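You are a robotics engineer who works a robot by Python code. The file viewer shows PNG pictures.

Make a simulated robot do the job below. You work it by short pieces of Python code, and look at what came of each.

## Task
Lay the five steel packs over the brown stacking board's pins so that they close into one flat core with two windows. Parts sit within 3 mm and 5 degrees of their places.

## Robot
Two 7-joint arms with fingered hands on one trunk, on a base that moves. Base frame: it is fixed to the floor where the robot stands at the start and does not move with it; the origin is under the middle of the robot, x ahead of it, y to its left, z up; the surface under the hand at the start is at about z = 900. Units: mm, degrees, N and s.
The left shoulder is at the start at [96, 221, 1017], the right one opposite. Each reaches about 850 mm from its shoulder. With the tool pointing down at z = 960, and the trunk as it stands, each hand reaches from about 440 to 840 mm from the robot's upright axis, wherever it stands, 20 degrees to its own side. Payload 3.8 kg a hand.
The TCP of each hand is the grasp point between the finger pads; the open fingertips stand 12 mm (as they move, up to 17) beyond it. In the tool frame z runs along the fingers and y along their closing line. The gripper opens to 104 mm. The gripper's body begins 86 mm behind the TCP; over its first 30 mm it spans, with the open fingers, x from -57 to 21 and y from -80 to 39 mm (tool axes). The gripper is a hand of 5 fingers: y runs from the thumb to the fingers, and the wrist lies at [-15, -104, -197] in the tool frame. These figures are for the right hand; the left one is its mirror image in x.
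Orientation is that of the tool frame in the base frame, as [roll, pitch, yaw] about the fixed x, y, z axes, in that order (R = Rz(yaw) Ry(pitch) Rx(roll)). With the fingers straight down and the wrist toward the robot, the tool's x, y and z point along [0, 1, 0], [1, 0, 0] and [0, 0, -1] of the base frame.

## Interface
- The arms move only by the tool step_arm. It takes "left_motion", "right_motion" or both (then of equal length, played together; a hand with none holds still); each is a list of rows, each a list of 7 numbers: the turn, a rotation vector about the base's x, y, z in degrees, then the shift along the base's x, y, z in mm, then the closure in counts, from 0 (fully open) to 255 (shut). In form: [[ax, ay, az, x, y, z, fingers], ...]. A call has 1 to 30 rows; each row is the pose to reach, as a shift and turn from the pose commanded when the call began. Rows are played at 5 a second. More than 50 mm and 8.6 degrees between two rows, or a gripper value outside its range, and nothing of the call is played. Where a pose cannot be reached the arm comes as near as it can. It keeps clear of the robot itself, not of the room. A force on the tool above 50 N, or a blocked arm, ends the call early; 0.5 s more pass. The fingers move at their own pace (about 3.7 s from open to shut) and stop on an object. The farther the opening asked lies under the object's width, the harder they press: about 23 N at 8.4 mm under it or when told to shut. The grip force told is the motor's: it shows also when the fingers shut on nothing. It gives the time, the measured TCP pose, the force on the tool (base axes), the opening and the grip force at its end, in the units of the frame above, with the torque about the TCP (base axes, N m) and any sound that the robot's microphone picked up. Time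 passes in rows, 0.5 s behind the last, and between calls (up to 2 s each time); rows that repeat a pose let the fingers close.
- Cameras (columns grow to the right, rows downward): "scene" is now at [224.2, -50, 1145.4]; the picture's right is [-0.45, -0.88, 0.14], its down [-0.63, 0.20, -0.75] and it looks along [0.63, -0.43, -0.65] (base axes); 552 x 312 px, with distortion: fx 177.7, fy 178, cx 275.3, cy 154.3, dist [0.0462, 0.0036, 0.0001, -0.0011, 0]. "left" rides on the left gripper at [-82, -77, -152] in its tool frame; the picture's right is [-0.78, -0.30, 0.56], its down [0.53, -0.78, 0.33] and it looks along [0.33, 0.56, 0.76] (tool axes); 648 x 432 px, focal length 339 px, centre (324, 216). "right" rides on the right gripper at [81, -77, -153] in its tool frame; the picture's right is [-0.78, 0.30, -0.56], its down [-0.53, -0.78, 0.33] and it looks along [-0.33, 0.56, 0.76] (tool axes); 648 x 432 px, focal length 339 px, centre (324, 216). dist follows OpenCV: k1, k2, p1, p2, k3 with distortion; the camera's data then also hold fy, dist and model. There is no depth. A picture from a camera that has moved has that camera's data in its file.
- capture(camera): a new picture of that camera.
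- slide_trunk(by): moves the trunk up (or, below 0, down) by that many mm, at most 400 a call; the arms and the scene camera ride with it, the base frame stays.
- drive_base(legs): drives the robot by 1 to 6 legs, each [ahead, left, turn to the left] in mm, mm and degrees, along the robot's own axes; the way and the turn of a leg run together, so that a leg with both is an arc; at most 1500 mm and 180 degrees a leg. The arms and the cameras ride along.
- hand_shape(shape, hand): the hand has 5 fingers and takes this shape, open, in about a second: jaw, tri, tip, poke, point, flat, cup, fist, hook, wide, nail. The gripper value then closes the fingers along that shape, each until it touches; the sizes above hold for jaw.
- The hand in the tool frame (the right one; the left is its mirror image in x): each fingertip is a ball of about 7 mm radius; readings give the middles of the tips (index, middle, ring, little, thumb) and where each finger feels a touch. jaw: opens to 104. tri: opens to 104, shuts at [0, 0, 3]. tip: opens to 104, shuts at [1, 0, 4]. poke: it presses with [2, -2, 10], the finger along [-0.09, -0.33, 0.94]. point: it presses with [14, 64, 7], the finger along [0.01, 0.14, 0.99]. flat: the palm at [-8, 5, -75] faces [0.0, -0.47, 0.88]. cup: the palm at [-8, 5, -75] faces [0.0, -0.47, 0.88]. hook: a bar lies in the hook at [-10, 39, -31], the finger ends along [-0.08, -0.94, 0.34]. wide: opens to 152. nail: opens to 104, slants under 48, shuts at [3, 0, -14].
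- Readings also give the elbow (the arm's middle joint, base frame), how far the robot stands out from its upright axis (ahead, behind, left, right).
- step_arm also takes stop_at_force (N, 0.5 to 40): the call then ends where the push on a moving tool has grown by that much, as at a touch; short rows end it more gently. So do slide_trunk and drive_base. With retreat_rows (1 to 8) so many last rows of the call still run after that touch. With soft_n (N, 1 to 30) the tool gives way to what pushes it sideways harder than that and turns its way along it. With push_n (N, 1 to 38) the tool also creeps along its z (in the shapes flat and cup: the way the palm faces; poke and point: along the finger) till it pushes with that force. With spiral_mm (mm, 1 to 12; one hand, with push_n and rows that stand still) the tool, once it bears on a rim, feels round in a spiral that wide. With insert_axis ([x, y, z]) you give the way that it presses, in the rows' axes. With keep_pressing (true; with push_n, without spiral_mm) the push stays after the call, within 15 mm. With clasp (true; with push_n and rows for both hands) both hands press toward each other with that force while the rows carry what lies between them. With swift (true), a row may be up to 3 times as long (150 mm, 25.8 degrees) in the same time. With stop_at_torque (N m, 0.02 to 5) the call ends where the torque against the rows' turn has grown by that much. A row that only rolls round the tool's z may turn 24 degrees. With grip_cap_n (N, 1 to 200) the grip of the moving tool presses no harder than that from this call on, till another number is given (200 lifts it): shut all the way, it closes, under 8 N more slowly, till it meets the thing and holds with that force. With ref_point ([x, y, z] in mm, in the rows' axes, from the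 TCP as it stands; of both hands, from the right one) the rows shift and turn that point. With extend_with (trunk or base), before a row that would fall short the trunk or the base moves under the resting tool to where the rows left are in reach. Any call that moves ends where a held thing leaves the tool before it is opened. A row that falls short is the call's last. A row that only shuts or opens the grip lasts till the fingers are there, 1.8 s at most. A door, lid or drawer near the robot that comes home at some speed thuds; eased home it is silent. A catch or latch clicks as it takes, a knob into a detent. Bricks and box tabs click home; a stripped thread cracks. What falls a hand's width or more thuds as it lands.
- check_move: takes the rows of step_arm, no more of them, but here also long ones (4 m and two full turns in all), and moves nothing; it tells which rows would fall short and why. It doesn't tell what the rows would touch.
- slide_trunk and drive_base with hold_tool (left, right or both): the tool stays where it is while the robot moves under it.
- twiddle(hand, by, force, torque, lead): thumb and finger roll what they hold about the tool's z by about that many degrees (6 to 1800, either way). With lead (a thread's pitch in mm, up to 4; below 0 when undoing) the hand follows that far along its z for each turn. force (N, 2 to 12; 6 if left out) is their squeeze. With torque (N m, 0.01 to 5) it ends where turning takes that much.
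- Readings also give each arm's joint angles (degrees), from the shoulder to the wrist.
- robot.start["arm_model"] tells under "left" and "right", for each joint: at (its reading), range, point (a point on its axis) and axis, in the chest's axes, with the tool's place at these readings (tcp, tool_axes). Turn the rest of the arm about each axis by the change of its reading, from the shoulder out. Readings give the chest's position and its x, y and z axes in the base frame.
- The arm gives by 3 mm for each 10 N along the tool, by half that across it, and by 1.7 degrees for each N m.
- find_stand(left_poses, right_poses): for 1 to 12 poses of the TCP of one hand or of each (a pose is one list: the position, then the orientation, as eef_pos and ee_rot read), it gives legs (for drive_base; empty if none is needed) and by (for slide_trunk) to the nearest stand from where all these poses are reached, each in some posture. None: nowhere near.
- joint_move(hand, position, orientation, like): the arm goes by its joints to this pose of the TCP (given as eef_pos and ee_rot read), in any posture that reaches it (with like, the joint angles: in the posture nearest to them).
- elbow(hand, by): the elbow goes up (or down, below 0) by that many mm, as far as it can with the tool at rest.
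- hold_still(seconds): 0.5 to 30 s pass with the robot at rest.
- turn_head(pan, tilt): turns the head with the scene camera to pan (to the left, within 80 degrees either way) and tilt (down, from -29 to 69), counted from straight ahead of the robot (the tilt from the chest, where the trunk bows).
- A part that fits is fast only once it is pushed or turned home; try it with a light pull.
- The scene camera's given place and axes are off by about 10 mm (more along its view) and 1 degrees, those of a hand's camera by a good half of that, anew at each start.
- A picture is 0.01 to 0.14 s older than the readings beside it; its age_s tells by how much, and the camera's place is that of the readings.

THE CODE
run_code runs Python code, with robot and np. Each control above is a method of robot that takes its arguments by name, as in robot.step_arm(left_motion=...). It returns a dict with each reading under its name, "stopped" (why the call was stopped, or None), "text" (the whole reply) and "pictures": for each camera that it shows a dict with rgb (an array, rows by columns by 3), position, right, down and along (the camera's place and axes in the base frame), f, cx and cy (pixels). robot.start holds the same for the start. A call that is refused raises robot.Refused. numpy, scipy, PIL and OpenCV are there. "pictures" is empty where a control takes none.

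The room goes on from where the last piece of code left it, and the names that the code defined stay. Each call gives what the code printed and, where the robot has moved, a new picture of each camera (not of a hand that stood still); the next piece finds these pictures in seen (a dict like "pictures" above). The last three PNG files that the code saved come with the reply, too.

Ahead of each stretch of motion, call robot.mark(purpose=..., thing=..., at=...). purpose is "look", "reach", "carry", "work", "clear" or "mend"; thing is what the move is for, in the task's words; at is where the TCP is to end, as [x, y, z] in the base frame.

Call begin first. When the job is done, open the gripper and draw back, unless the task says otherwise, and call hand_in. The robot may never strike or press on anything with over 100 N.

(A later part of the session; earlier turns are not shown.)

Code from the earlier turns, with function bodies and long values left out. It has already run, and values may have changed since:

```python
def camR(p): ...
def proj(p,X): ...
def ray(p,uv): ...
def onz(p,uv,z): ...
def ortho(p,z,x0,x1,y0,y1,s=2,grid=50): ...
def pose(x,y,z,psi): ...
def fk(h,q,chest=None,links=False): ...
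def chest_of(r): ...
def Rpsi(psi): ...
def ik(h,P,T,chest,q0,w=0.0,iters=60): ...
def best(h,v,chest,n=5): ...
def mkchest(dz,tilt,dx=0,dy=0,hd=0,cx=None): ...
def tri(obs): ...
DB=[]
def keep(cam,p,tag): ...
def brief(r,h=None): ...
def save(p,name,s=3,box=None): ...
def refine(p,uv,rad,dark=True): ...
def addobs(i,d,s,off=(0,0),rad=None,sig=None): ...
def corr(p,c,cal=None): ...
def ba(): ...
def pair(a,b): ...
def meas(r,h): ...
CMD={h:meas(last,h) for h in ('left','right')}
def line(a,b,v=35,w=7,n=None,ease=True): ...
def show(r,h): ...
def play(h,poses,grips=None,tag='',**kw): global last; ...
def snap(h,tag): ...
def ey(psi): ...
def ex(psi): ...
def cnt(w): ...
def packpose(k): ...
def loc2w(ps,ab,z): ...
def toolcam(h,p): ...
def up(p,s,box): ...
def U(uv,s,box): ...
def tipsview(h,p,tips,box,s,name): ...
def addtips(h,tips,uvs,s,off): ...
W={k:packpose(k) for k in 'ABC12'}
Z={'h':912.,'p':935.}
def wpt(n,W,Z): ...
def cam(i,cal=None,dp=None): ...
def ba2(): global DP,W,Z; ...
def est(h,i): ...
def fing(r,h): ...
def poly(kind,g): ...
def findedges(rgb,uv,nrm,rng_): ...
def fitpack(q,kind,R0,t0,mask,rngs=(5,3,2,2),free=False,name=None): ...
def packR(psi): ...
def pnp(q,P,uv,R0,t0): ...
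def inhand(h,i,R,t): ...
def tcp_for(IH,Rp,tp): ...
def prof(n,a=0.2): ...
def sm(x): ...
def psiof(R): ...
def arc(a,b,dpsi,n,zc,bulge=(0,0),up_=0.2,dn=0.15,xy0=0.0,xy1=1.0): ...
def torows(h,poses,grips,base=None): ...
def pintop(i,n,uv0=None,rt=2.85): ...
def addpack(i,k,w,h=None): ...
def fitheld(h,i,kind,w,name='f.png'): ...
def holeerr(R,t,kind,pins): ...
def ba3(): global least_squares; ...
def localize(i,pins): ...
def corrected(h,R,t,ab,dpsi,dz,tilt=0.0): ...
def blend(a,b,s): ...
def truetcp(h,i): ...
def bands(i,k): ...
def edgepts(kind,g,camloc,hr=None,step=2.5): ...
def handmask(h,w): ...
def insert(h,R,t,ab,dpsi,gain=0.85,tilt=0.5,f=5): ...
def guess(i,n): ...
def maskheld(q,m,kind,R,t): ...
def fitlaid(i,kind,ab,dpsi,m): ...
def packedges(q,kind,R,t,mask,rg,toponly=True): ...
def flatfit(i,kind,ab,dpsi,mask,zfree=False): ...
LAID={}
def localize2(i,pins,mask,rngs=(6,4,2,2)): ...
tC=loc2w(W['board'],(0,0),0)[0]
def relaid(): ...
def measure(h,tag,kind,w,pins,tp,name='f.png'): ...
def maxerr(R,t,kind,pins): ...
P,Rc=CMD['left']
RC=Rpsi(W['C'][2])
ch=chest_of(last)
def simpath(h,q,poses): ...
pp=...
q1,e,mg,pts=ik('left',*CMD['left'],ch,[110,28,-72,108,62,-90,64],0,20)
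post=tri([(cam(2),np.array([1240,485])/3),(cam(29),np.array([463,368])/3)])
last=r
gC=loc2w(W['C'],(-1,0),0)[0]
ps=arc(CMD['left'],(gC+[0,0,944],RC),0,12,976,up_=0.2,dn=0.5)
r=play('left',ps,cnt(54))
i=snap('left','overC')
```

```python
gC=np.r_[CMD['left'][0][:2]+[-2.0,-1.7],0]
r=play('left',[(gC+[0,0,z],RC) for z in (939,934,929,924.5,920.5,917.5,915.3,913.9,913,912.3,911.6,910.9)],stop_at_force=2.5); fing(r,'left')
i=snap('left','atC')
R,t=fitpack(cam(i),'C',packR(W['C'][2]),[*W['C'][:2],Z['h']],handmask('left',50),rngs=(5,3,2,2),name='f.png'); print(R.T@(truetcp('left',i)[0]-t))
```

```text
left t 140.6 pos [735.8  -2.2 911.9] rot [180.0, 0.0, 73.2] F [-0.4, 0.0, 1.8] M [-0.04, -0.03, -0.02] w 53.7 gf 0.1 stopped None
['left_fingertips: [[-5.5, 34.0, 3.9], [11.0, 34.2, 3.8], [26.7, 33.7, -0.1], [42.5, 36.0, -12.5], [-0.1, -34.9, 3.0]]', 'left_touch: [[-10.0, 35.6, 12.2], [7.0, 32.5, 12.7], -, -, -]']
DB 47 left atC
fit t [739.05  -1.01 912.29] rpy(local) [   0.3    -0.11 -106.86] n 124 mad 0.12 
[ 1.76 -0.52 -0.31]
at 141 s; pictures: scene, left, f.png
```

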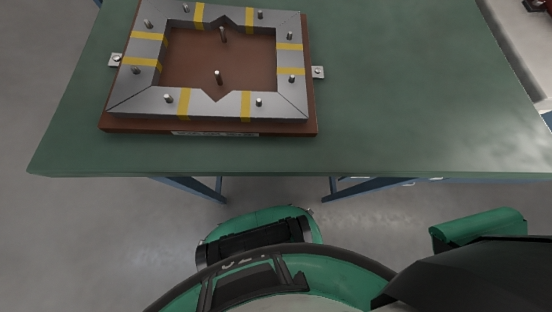

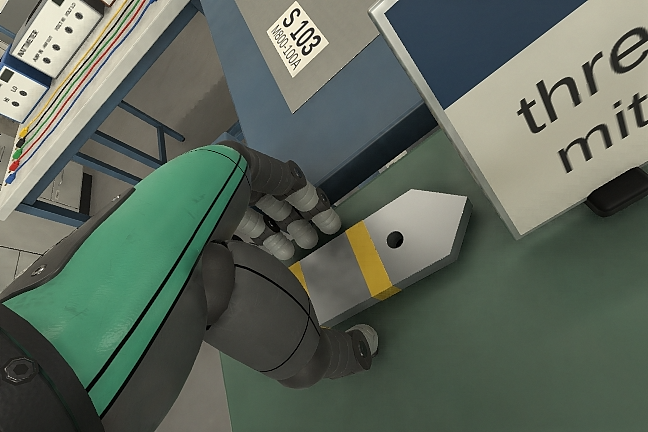

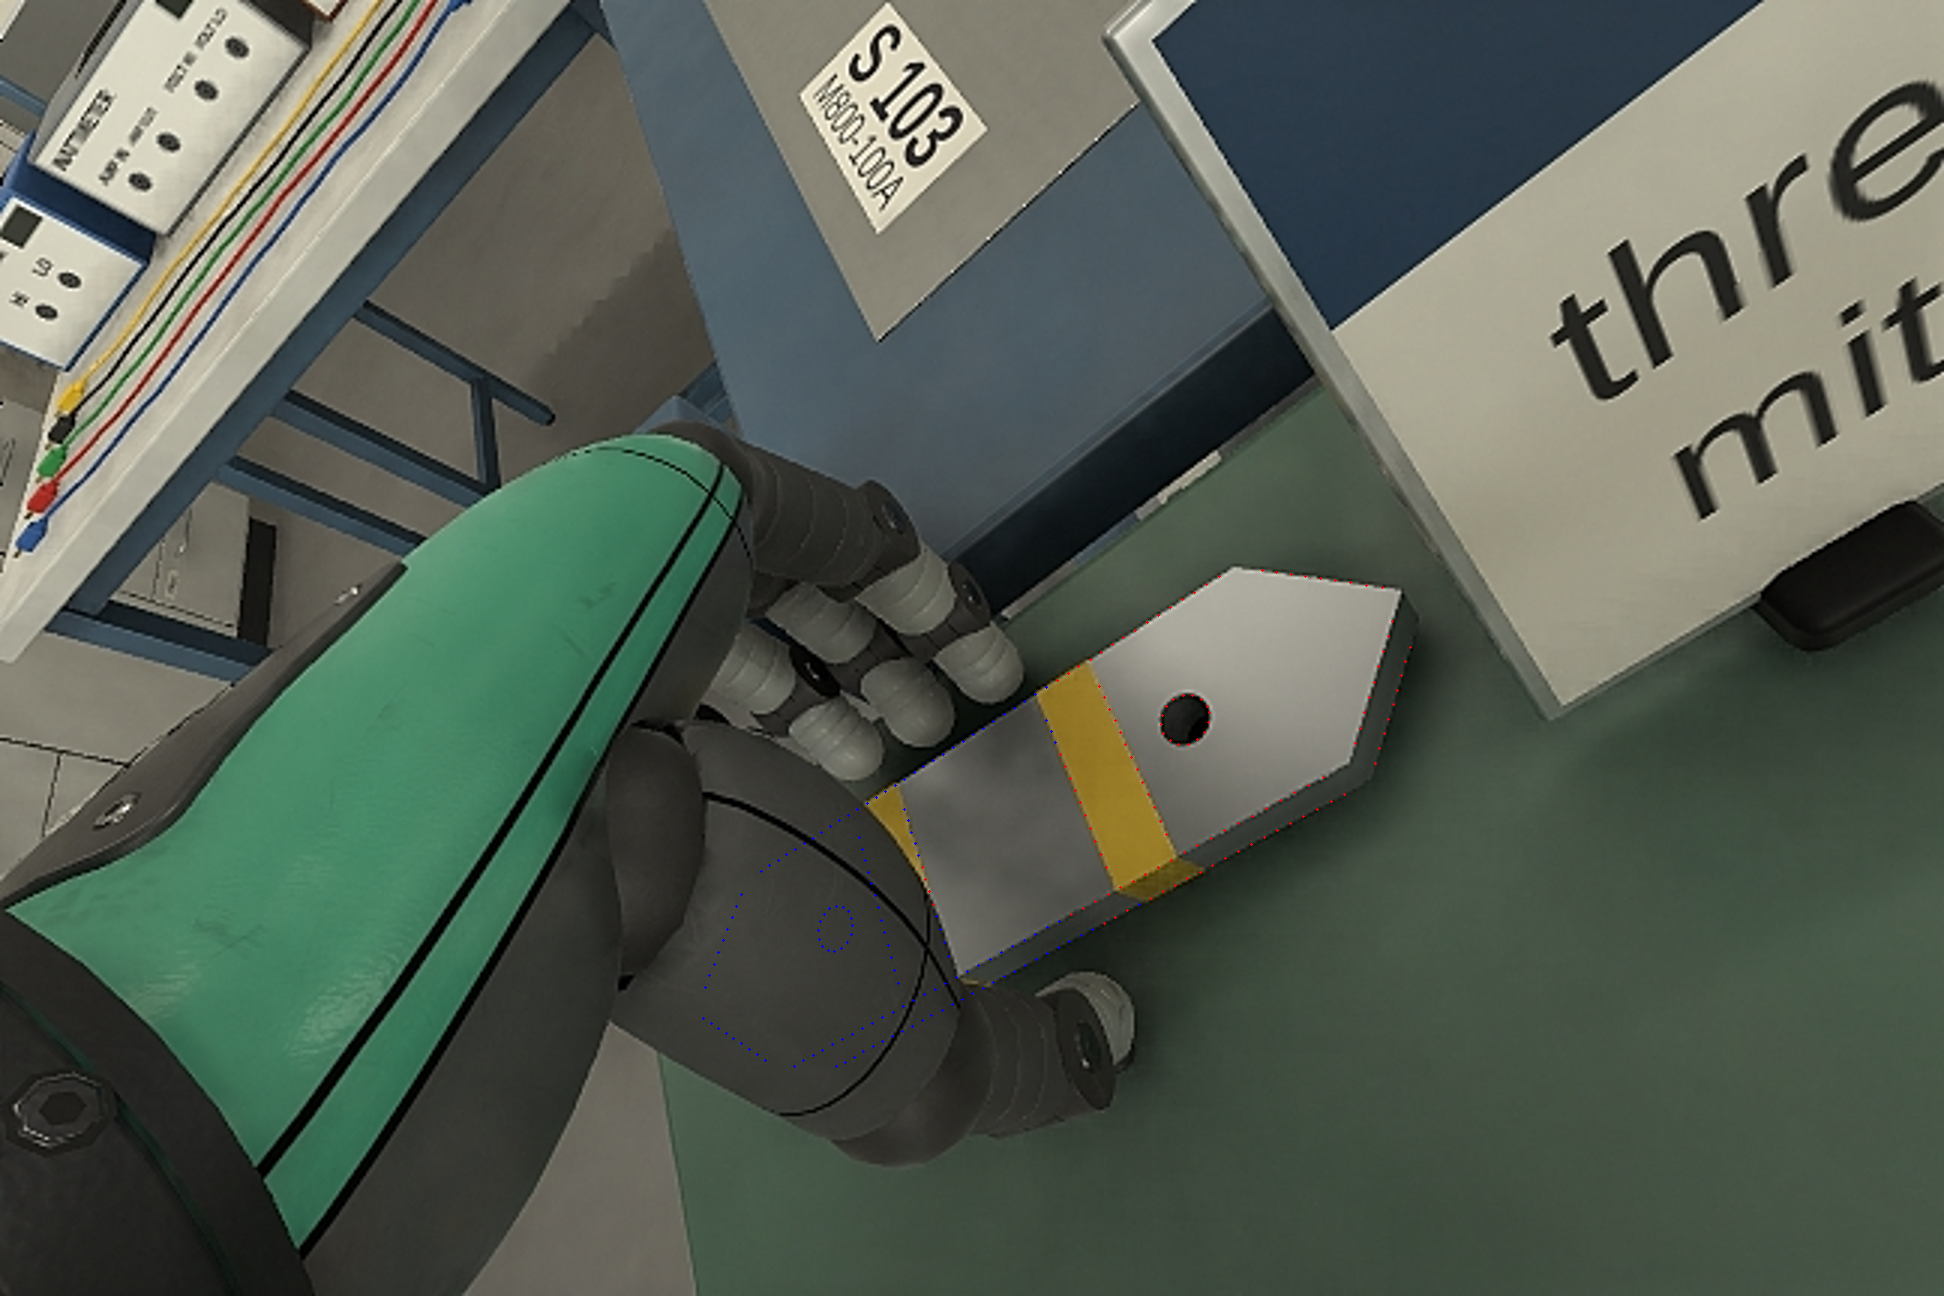

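```python
P=gC+[0.3,0,911.6]
r=play('left',[(P,RC)]*4,[155,190,225,255]); fing(r,'left')
i=snap('left','gripC')
R,t=fitpack(cam(i),'C',R,t,handmask('left',33),rngs=(7,5,3,2,2)); IH=inhand('left',i,R,t); print(IH[1])
assert 26<r['left_gripper_width']<42
goal=tcp_for(IH,packR(W['board'][2]-90),loc2w(W['board'],(0,0),958)[0]); goal=(goal[0],Rpsi(psiof(goal[1]))); print(goal[0],psiof(goal[1]))
robot.mark(purpose='carry',thing='steel pack (centre limb)',at=[float(goal[0][0]),float(goal[0][1]),927])
e=ex(W['C'][2])
ps=[(P+[0,0,d]+a*e,RC) for d,a in ((3,0),(8,3),(14,9),(20,17))]+arc((P+[0,0,24]+22*e,RC),goal,-87,19,975,(0,25),up_=0.3,dn=0.22)
c=robot.check_move(left_motion=torows('left',ps,[255]*len(ps))); print(c['text'])
assert c['text'].startswith('every row')
r=play('left',ps); fing(r,'left'); print(r['left_elbow'],r['left_joint angles'])
i,R,t=measure('left','hoverC','C',33,('NL',),('CF','CN'))
```

```text
left t 144.3 pos [737.1  -2.1 912.9] rot [180.0, 0.0, 73.3] F [-0.1, 0.7, 1.0] M [-0.01, -0.09, -0.03] w 33.6 gf 23.1 stopped None
['left_fingertips: [[-6.8, 24.7, 4.2], [11.7, 25.9, 4.4], [27.2, 26.0, 0.4], [42.8, 22.3, -12.0], [-0.7, -23.9, 3.0]]', 'left_touch: [[-6.3, 22.0, 4.6], [11.0, 20.6, 3.7], [27.1, 21.1, 1.0], -, [-0.8, -19.4, 2.8]]']
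DB 48 left gripC
fit t [740.11  -1.35 912.18] rpy(local) [   0.27   -0.11 -106.5 ] n 117 mad 0.11 
[1.57 1.83 0.38]
[417.51 -15.84 958.38] -104.09679536724126
every row is in reach
left fingertips at the last pose, as now bent (base frame): [[406.0, -38.0, 954.0], [422.0, -43.0, 954.0], [437.0, -47.0, 957.0], [453.0, -47.0, 970.0], [422.0, 8.0, 955.0]]
left t 149.9 pos [416.3 -15.5 957.8] rot [-179.9, 0.1, -14.2] F [0.1, 0.0, -5.2] M [0.04, 0.03, -0.01] w 32.5 gf 22.8 stopped None
['left_fingertips: [[-6.8, 24.7, 4.2], [10.0, 25.7, 3.9], [26.6, 26.3, -0.2], [42.8, 22.3, -12.0], [-0.7, -23.9, 3.0]]', 'left_touch: [[-6.0, 20.9, 4.2], [10.0, 21.0, 4.0], [27.4, 20.7, 0.4], -, [-1.5, -18.9, 3.6]]']
[347.6, 345.1, 991.5] [92.8, 30.2, -55.0, 108.6, 104.9, -87.3, -25.8]
DB 49 left hoverC
pin NL off [ 0.03 -0.06] r 2.64 mad 0.07 n 32
dp [-0.25 -0.28  0.21  0.05 -0.06 -0.12] n 335 mad 0.14 pins [0.08 0.02]
fit t [418.73 -17.51 957.19] rpy(local) [ -0.35   1.21 165.68] n 118 mad 0.12 
hole bottom - pin top [0.51 0.84 9.71]
hole bottom - pin top [ 0.32  0.17 11.4 ]
tcp err [ 0.3  -0.58 -1.05] in hand [2.08 1.37 0.28]
at 150 s; pictures: scene, left, f.png
```

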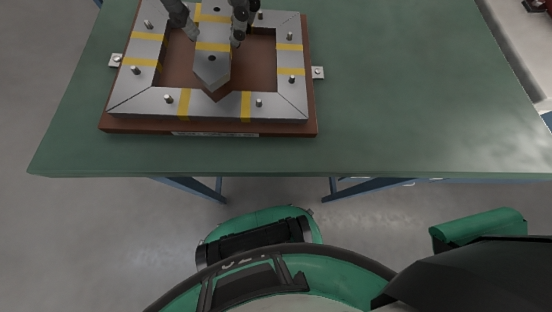

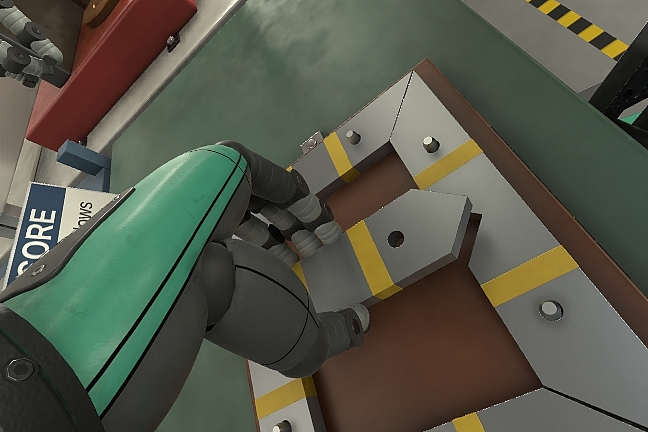

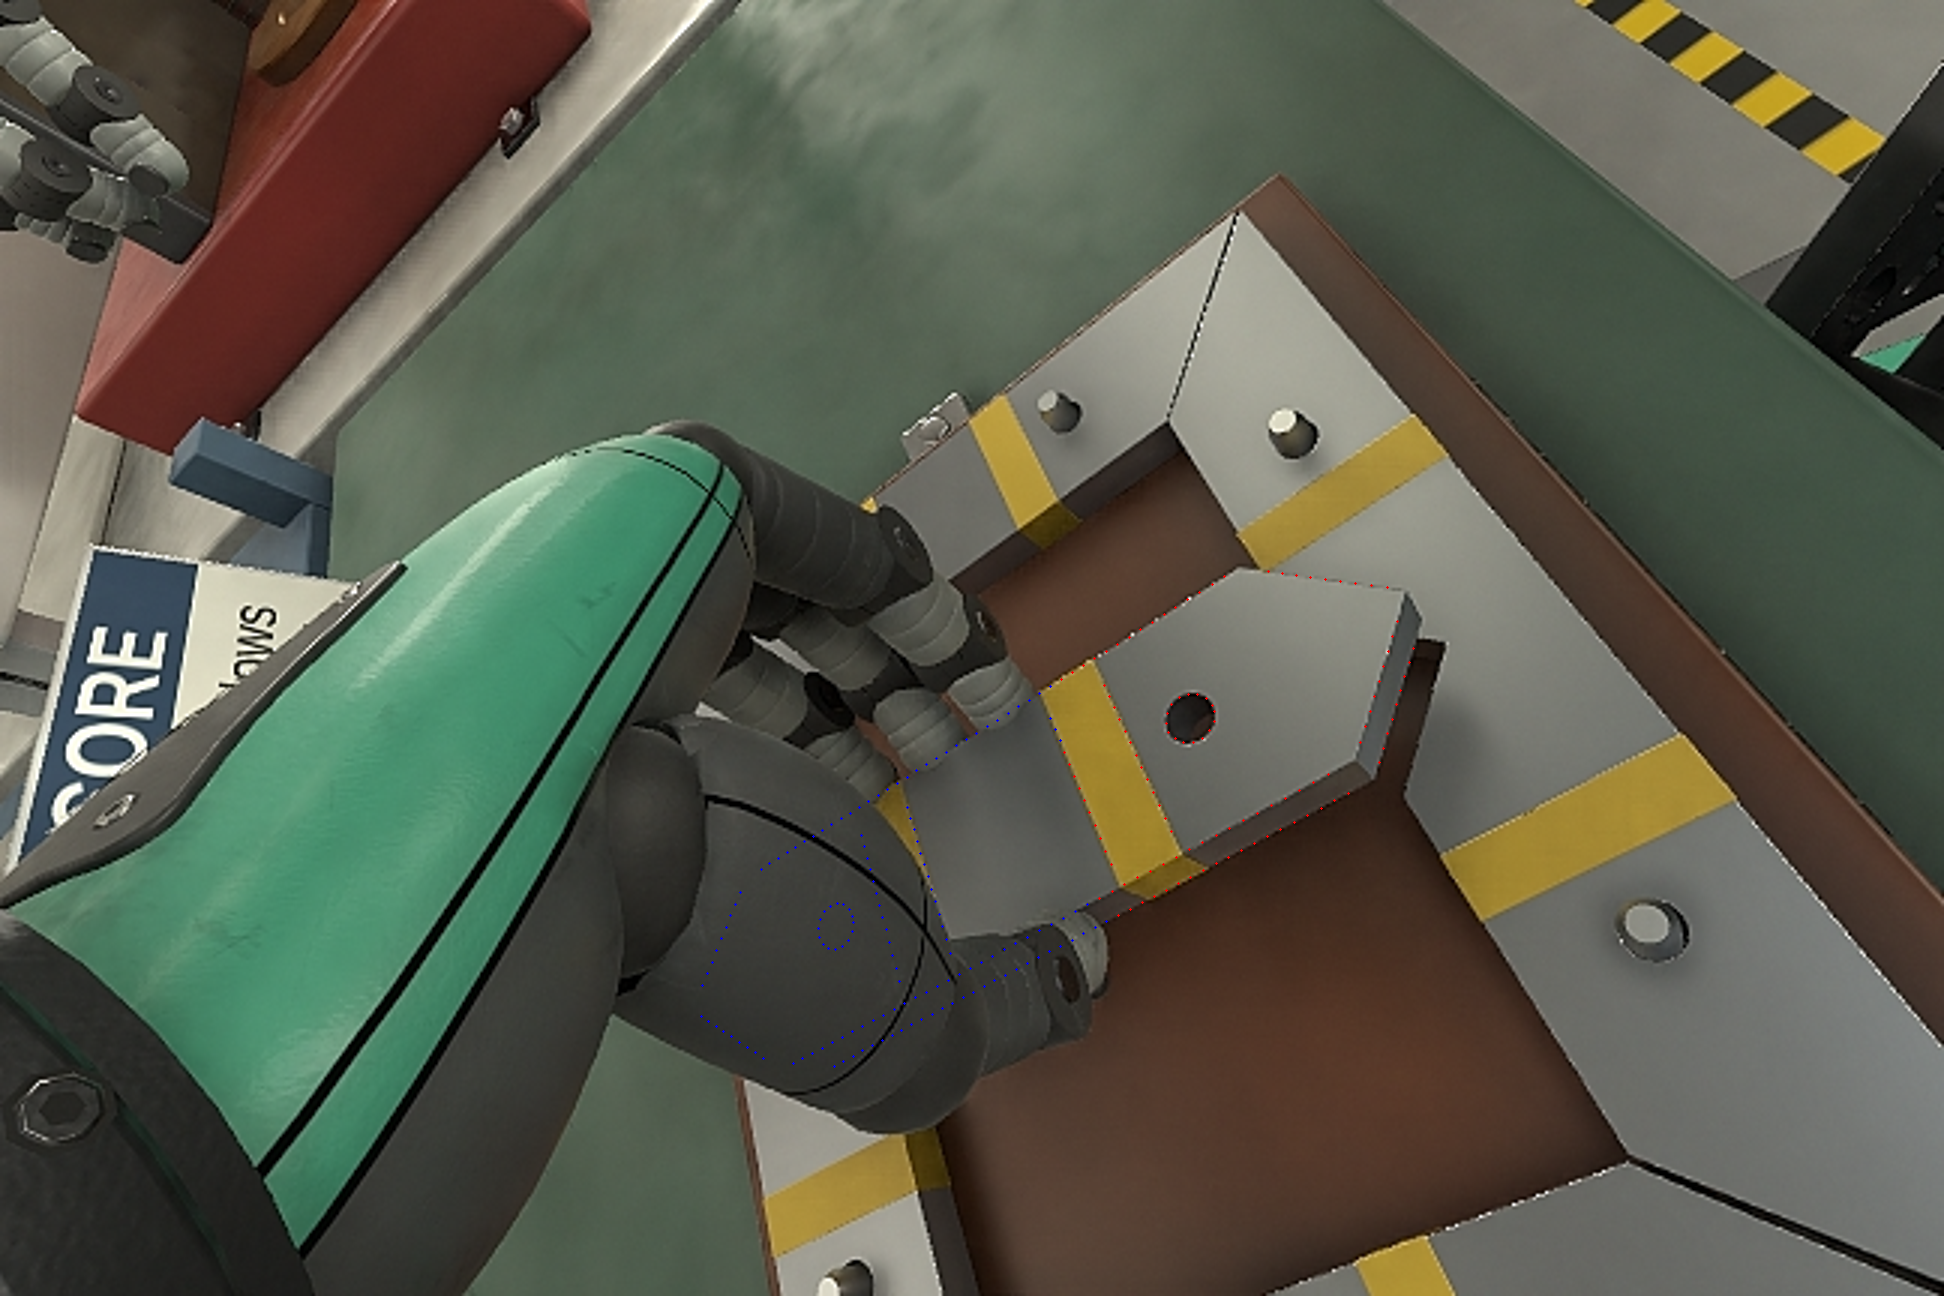

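```python
IH=inhand('left',i,R,t)
g=corrected('left',R,t,(0,-0.25),-90,-8.0,tilt=0.85)
r=play('left',line(CMD['left'],g,n=4))
i,R,t=measure('left','nearC','C',33,('NL','NR'),('CF','CN'),None); IH=inhand('left',i,R,t)
if not r['stopped'] and maxerr(R,t,'C',('CF','CN'))<2.0 and t[2]-12>Z['p']+0.7:
    r=insert('left',R,t,(0,-0.25),-90,gain=0.75,tilt=0.4)
    i,R,t=measure('left','inC','C',33,('NL','NR'),('CF','CN'))
```

```text
correction [-0.66 -0.44 -8.  ] [-0.04  1.07  0.5 ]
left t 153.3 pos [417.5 -14.4 949.4] rot [179.6, 1.2, -13.8] F [-0.1, 0.8, -4.1] M [-0.06, 0.02, -0.02] w 32.9 gf 23.5 stopped None
DB 50 left nearC
pin NL off [ 0.01 -0.05] r 2.66 mad 0.05 n 32
pin NR off [-0.03 -0.14] r 2.58 mad 0.07 n 32
dp [-0.15 -1.18  1.84  0.04 -0.   -0.05] n 342 mad 0.18 pins [0.05 0.02 0.08 0.11]
fit t [419.61 -17.28 948.78] rpy(local) [  0.32  -1.25 167.08] n 112 mad 0.08 
hole bottom - pin top [0.62 0.1  3.01]
hole bottom - pin top [0.9  1.33 1.26]
tcp err [ 1.34 -0.25 -1.67] in hand [2.06 2.41 0.71]
correction [-1.   -0.66  0.  ] [ 0.01 -0.52 -0.91]
left t 157.7 pos [416.  -17.4 926.2] rot [179.7, 0.7, -14.3] F [-0.9, 0.1, -3.5] M [0.03, -0.02, -0.05] w 33.3 gf 22.7 stopped stopped in row 15 (left hand): the force on the tool changed by as much as was asked; the commanded pose now lies on the row's line, as far along as the tool got
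['left_fingertips: [[-6.8, 24.7, 4.2], [10.1, 25.2, 3.3], [26.7, 24.7, 0.5], [42.8, 22.3, -12.0], [-0.7, -23.9, 3.0]]', 'left_touch: [[-6.1, 21.5, 4.1], [10.0, 20.1, 3.0], [27.6, 20.2, -0.3], -, [0.5, -18.8, 2.5]]']
expected seat z 928.2601958305336 15
DB 51 left inC
pin NL off [ 0.   -0.01] r 2.66 mad 0.04 n 32
pin NR off [-0.05 -0.27] r 2.64 mad 0.09 n 32
dp [ 0.35 -1.27  2.66  0.09  0.03  0.02] n 343 mad 0.14 pins [-0.   -0.02  0.18  0.22]
fit t [418.76 -18.34 926.81] rpy(local) [  0.32   0.54 166.43] n 105 mad 0.10 
hole bottom - pin top [  0.23  -0.6  -20.21]
hole bottom - pin top [  0.31  -0.26 -19.46]
tcp err [ 1.2  -1.04  0.26] in hand [2.02 1.51 0.39]
at 158 s; pictures: scene, left, f.png
```

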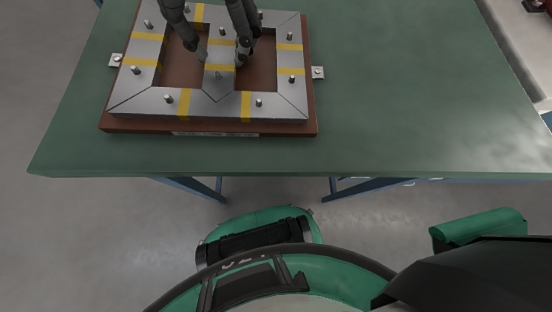

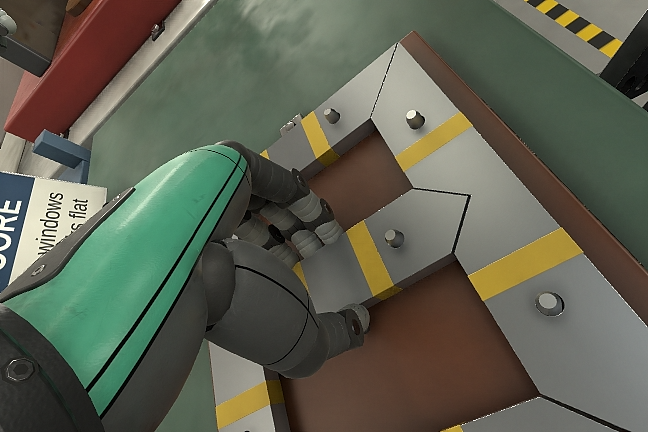

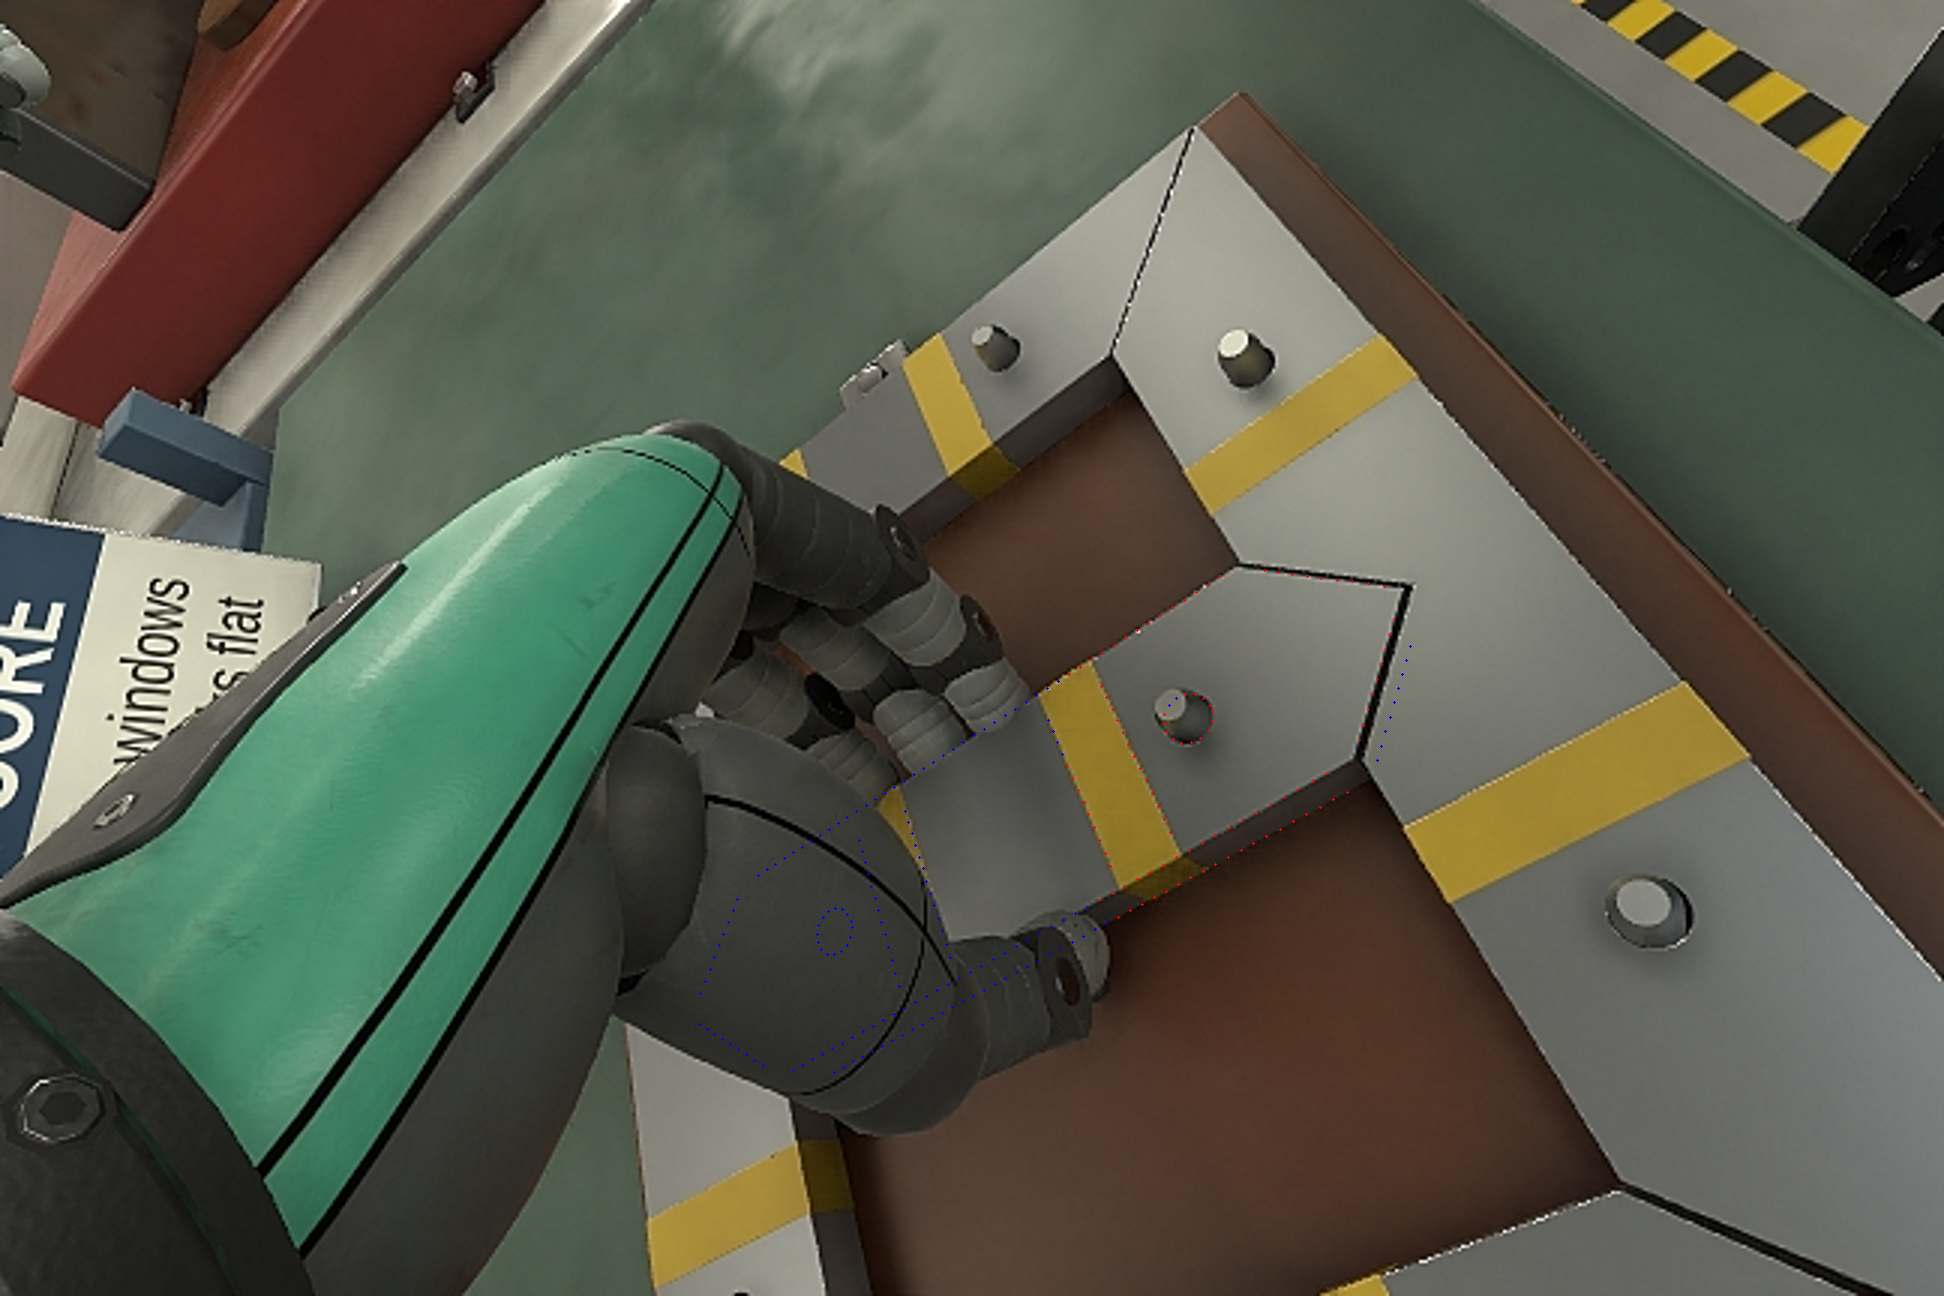

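```python
P,Rc=CMD['left']; end=(np.array([505.,110,1070]),Rpsi(-95))
robot.mark(purpose='clear',thing='steel pack (centre limb)',at=[505,110,1070])
ps=[(P+[0,0,d],Rc) for d in (0,1.5,6,15,29,46)]; ps+=line(ps[-1],end,n=9)
gs=[cnt(54)]*6+np.linspace(cnt(54),0,10)[1:].round().tolist()
c=robot.check_move(left_motion=torows('left',ps,gs)); print(c['text']); assert c['text'].startswith('every row')
r=play('left',ps,gs); fing(r,'left'); print(r['left_elbow'])
i=snap('left','end'); j=snap('right','end'); k=snap('scene','end')
save(DB[i]['p'],'l.png'); save(DB[j]['p'],'r.png',4,(0,0,450,300)); save(DB[k]['p'],'s.png',6,(80,0,350,160))
```

```text
every row is in reach
left fingertips at the last pose, as now bent (base frame): [[497.0, 86.0, 1066.0], [513.0, 85.0, 1067.0], [530.0, 83.0, 1070.0], [545.0, 85.0, 1082.0], [506.0, 134.0, 1067.0]]
left t 162.9 pos [ 503.6  109.5 1071.3] rot [-179.9, 0.2, -4.9] F [-0.2, 0.2, -0.3] M [-0.04, -0.03, -0.01] w 96.7 gf 0.1 stopped None
['left_fingertips: [[-5.6, 58.0, 2.9], [10.8, 59.0, 3.5], [28.0, 59.1, -0.4], [42.4, 54.9, -18.3], [0.0, -58.7, 1.9]]']
[338.8, 371.8, 1050.7]
DB 52 left end
DB 53 right end
DB 54 scene end
at 164 s; pictures: scene, left, l.png, r.png, s.png
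```

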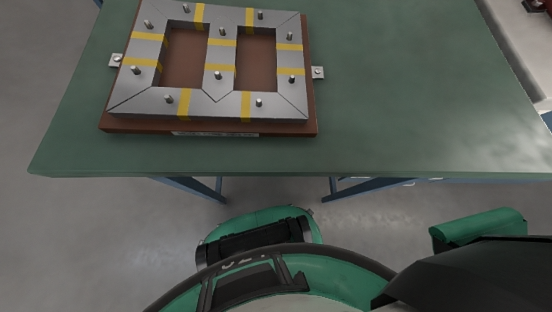

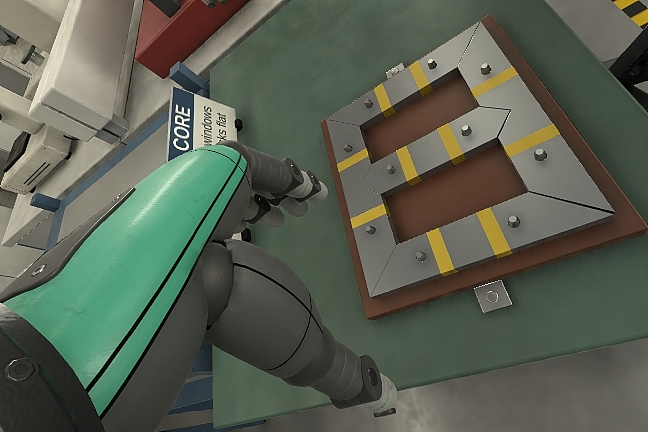

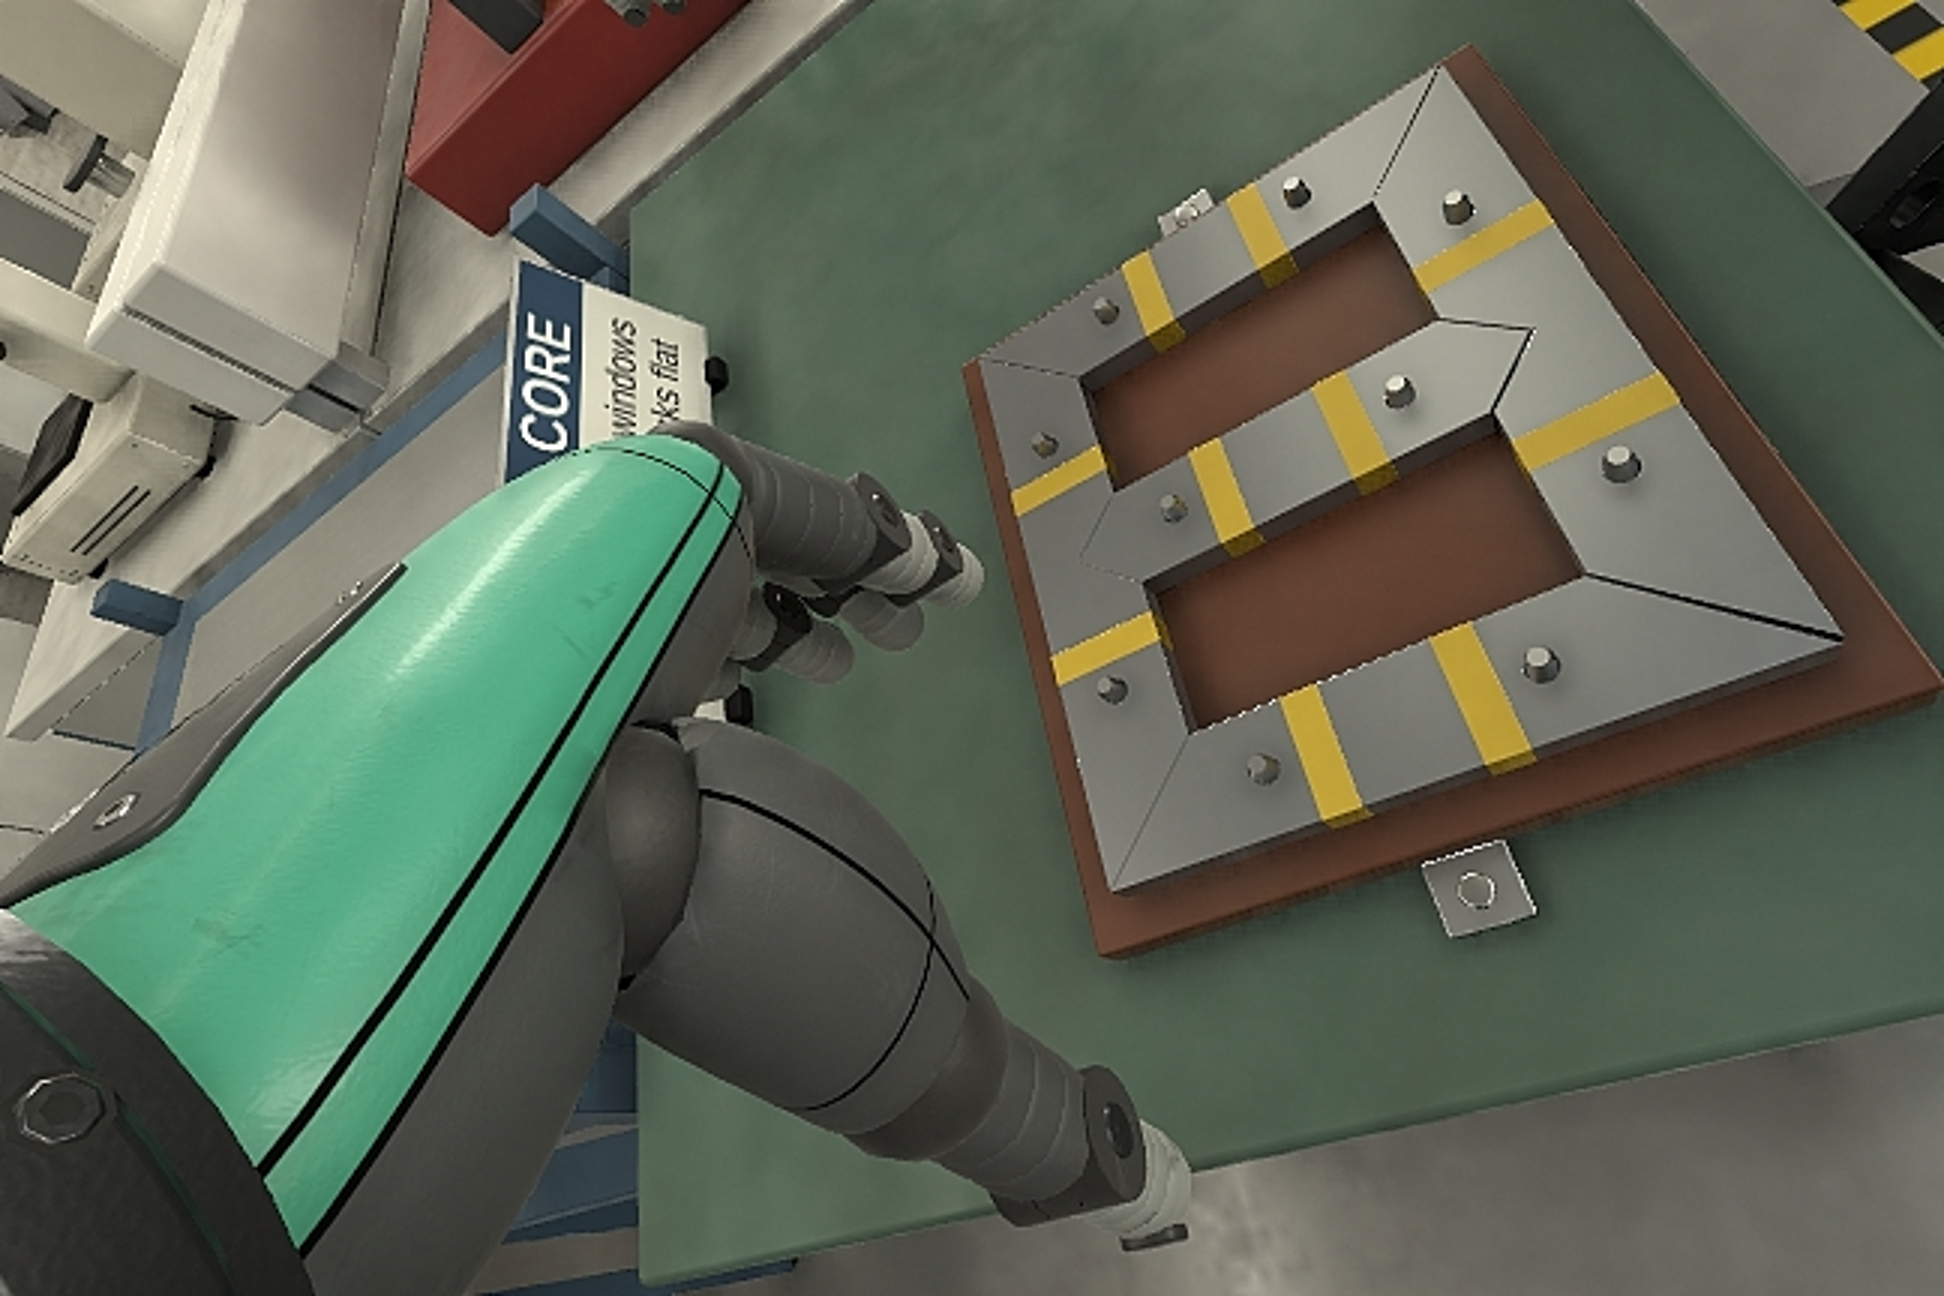

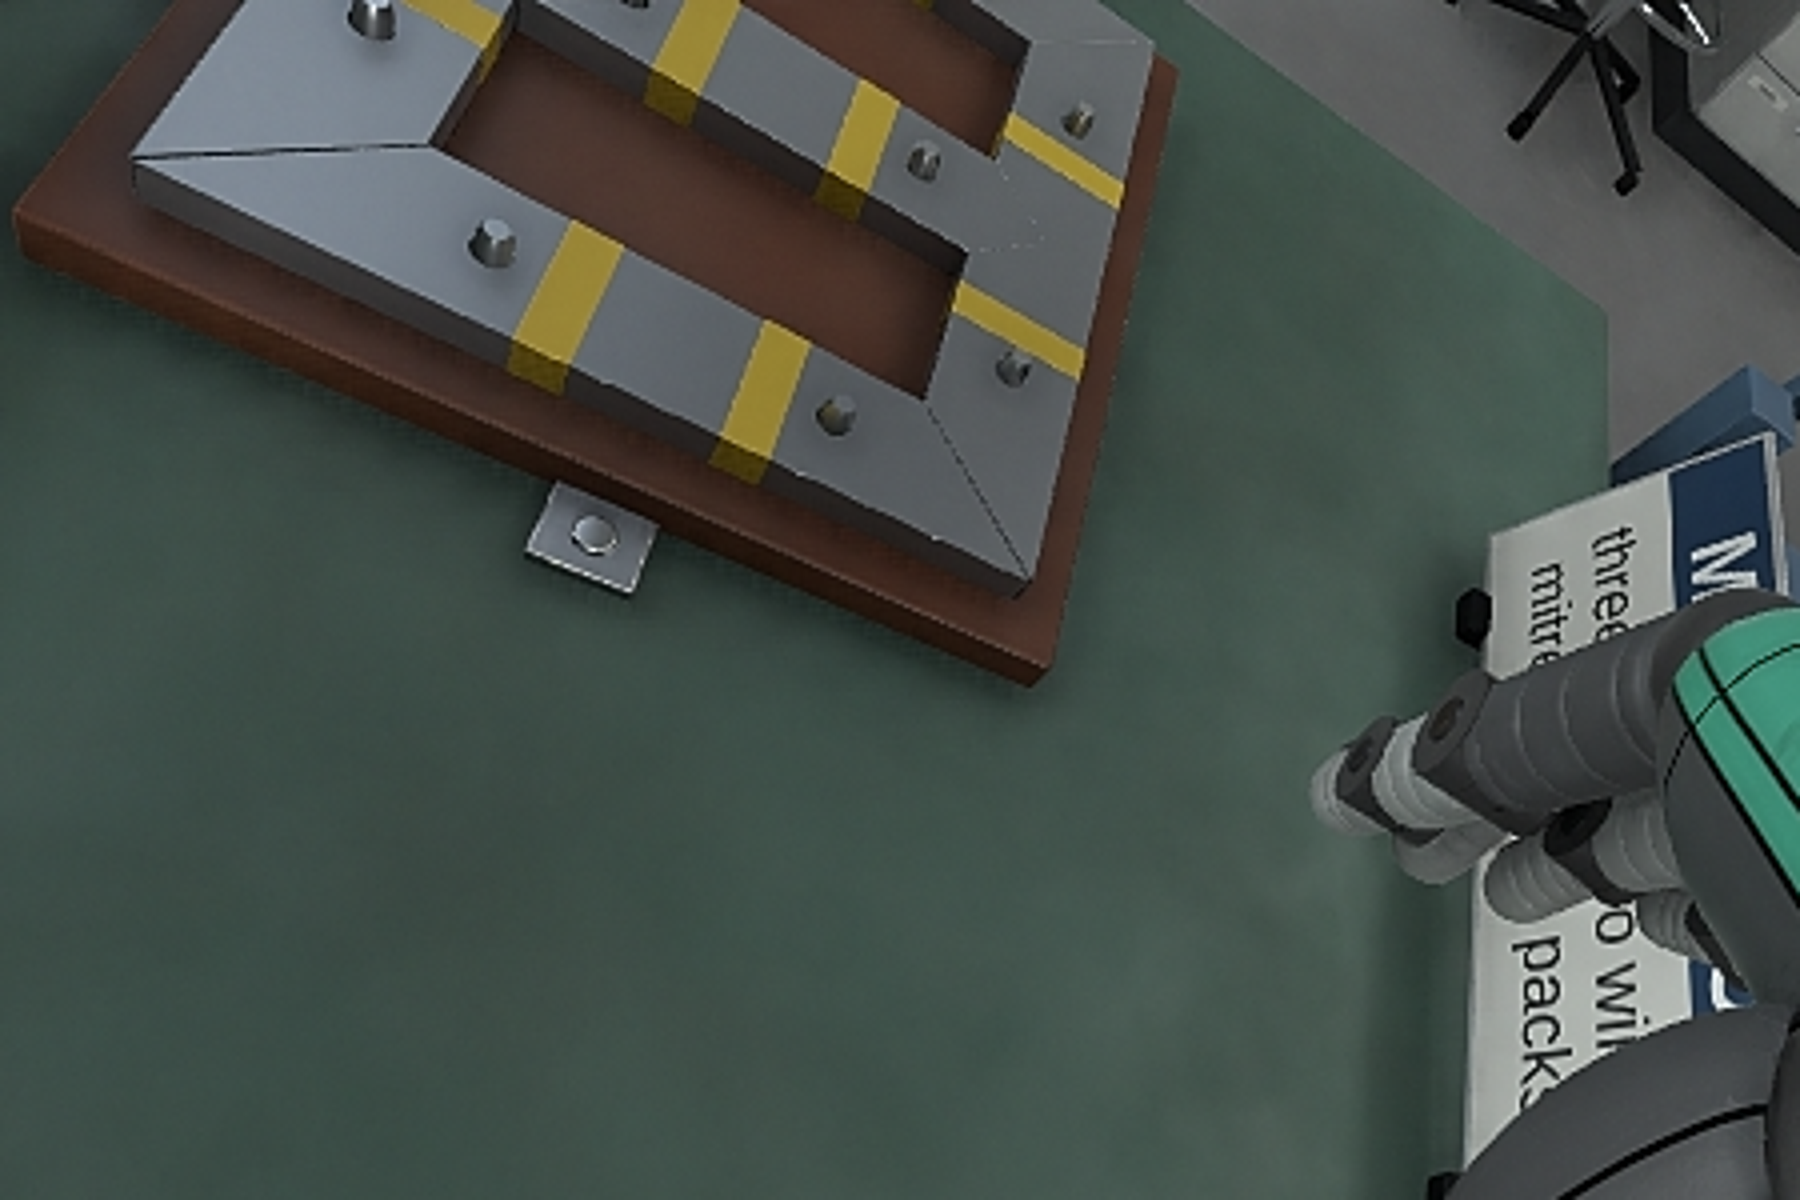

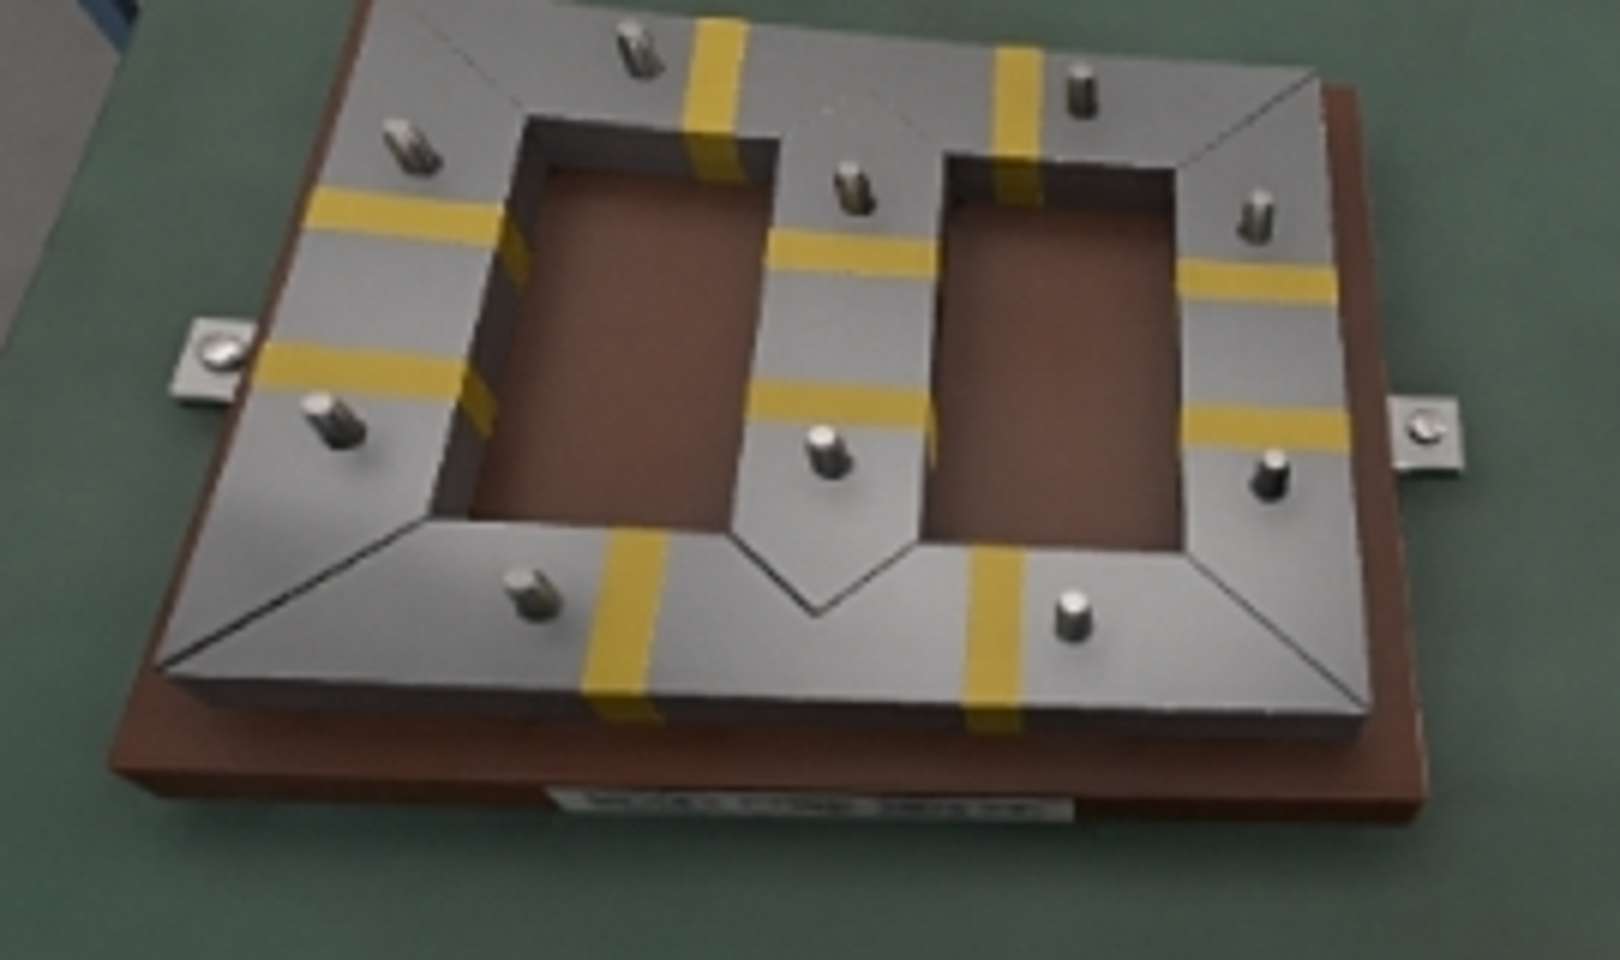

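```python
m=np.zeros((432,648),np.uint8)
localize2(52,('NL','NR','LN','CN'),m)
for kind,ab,d in (('Y',(0,-80),180),('Y',(0,80),0),('L',(100,0),-90),('L',(-100,0),90),('C',(0,0),-90)): flatfit(52,kind,ab,d,m,True)
```

```text
pin NL off [-0.01  0.11] r 2.52 mad 0.09 n 32
pin NR off [-0.01  0.27] r 2.31 mad 0.09 n 32
pin LN off [-0.02  0.04] r 2.54 mad 0.05 n 32
pin CN off [-0.05  0.09] r 2.41 mad 0.07 n 32
dp [-0.95  0.65  1.39  0.03  0.02 -0.04] n 888 mad 0.13 pins [-0.06 -0.04 -0.14 -0.09 -0.   -0.   -0.05  0.01]
flat Y (0, -80) [-0.69 -0.22 -1.01  0.01] 206 mad 0.10
flat Y (0, 80) [-0.01 -1.55 -1.85  0.01] 246 mad 0.15
flat L (100, 0) [ 0.07  0.08  0.48 -0.55] 218 mad 0.12
flat L (-100, 0) [-0.56 -1.53 -1.32 -0.29] 218 mad 0.20
flat C (0, 0) [ 0.11 -0.85 -0.81 -0.01] 175 mad 0.06
at 164 s; pictures: none, as the robot has not moved
```

Request:
hand_in()

```text
Handed in.
```

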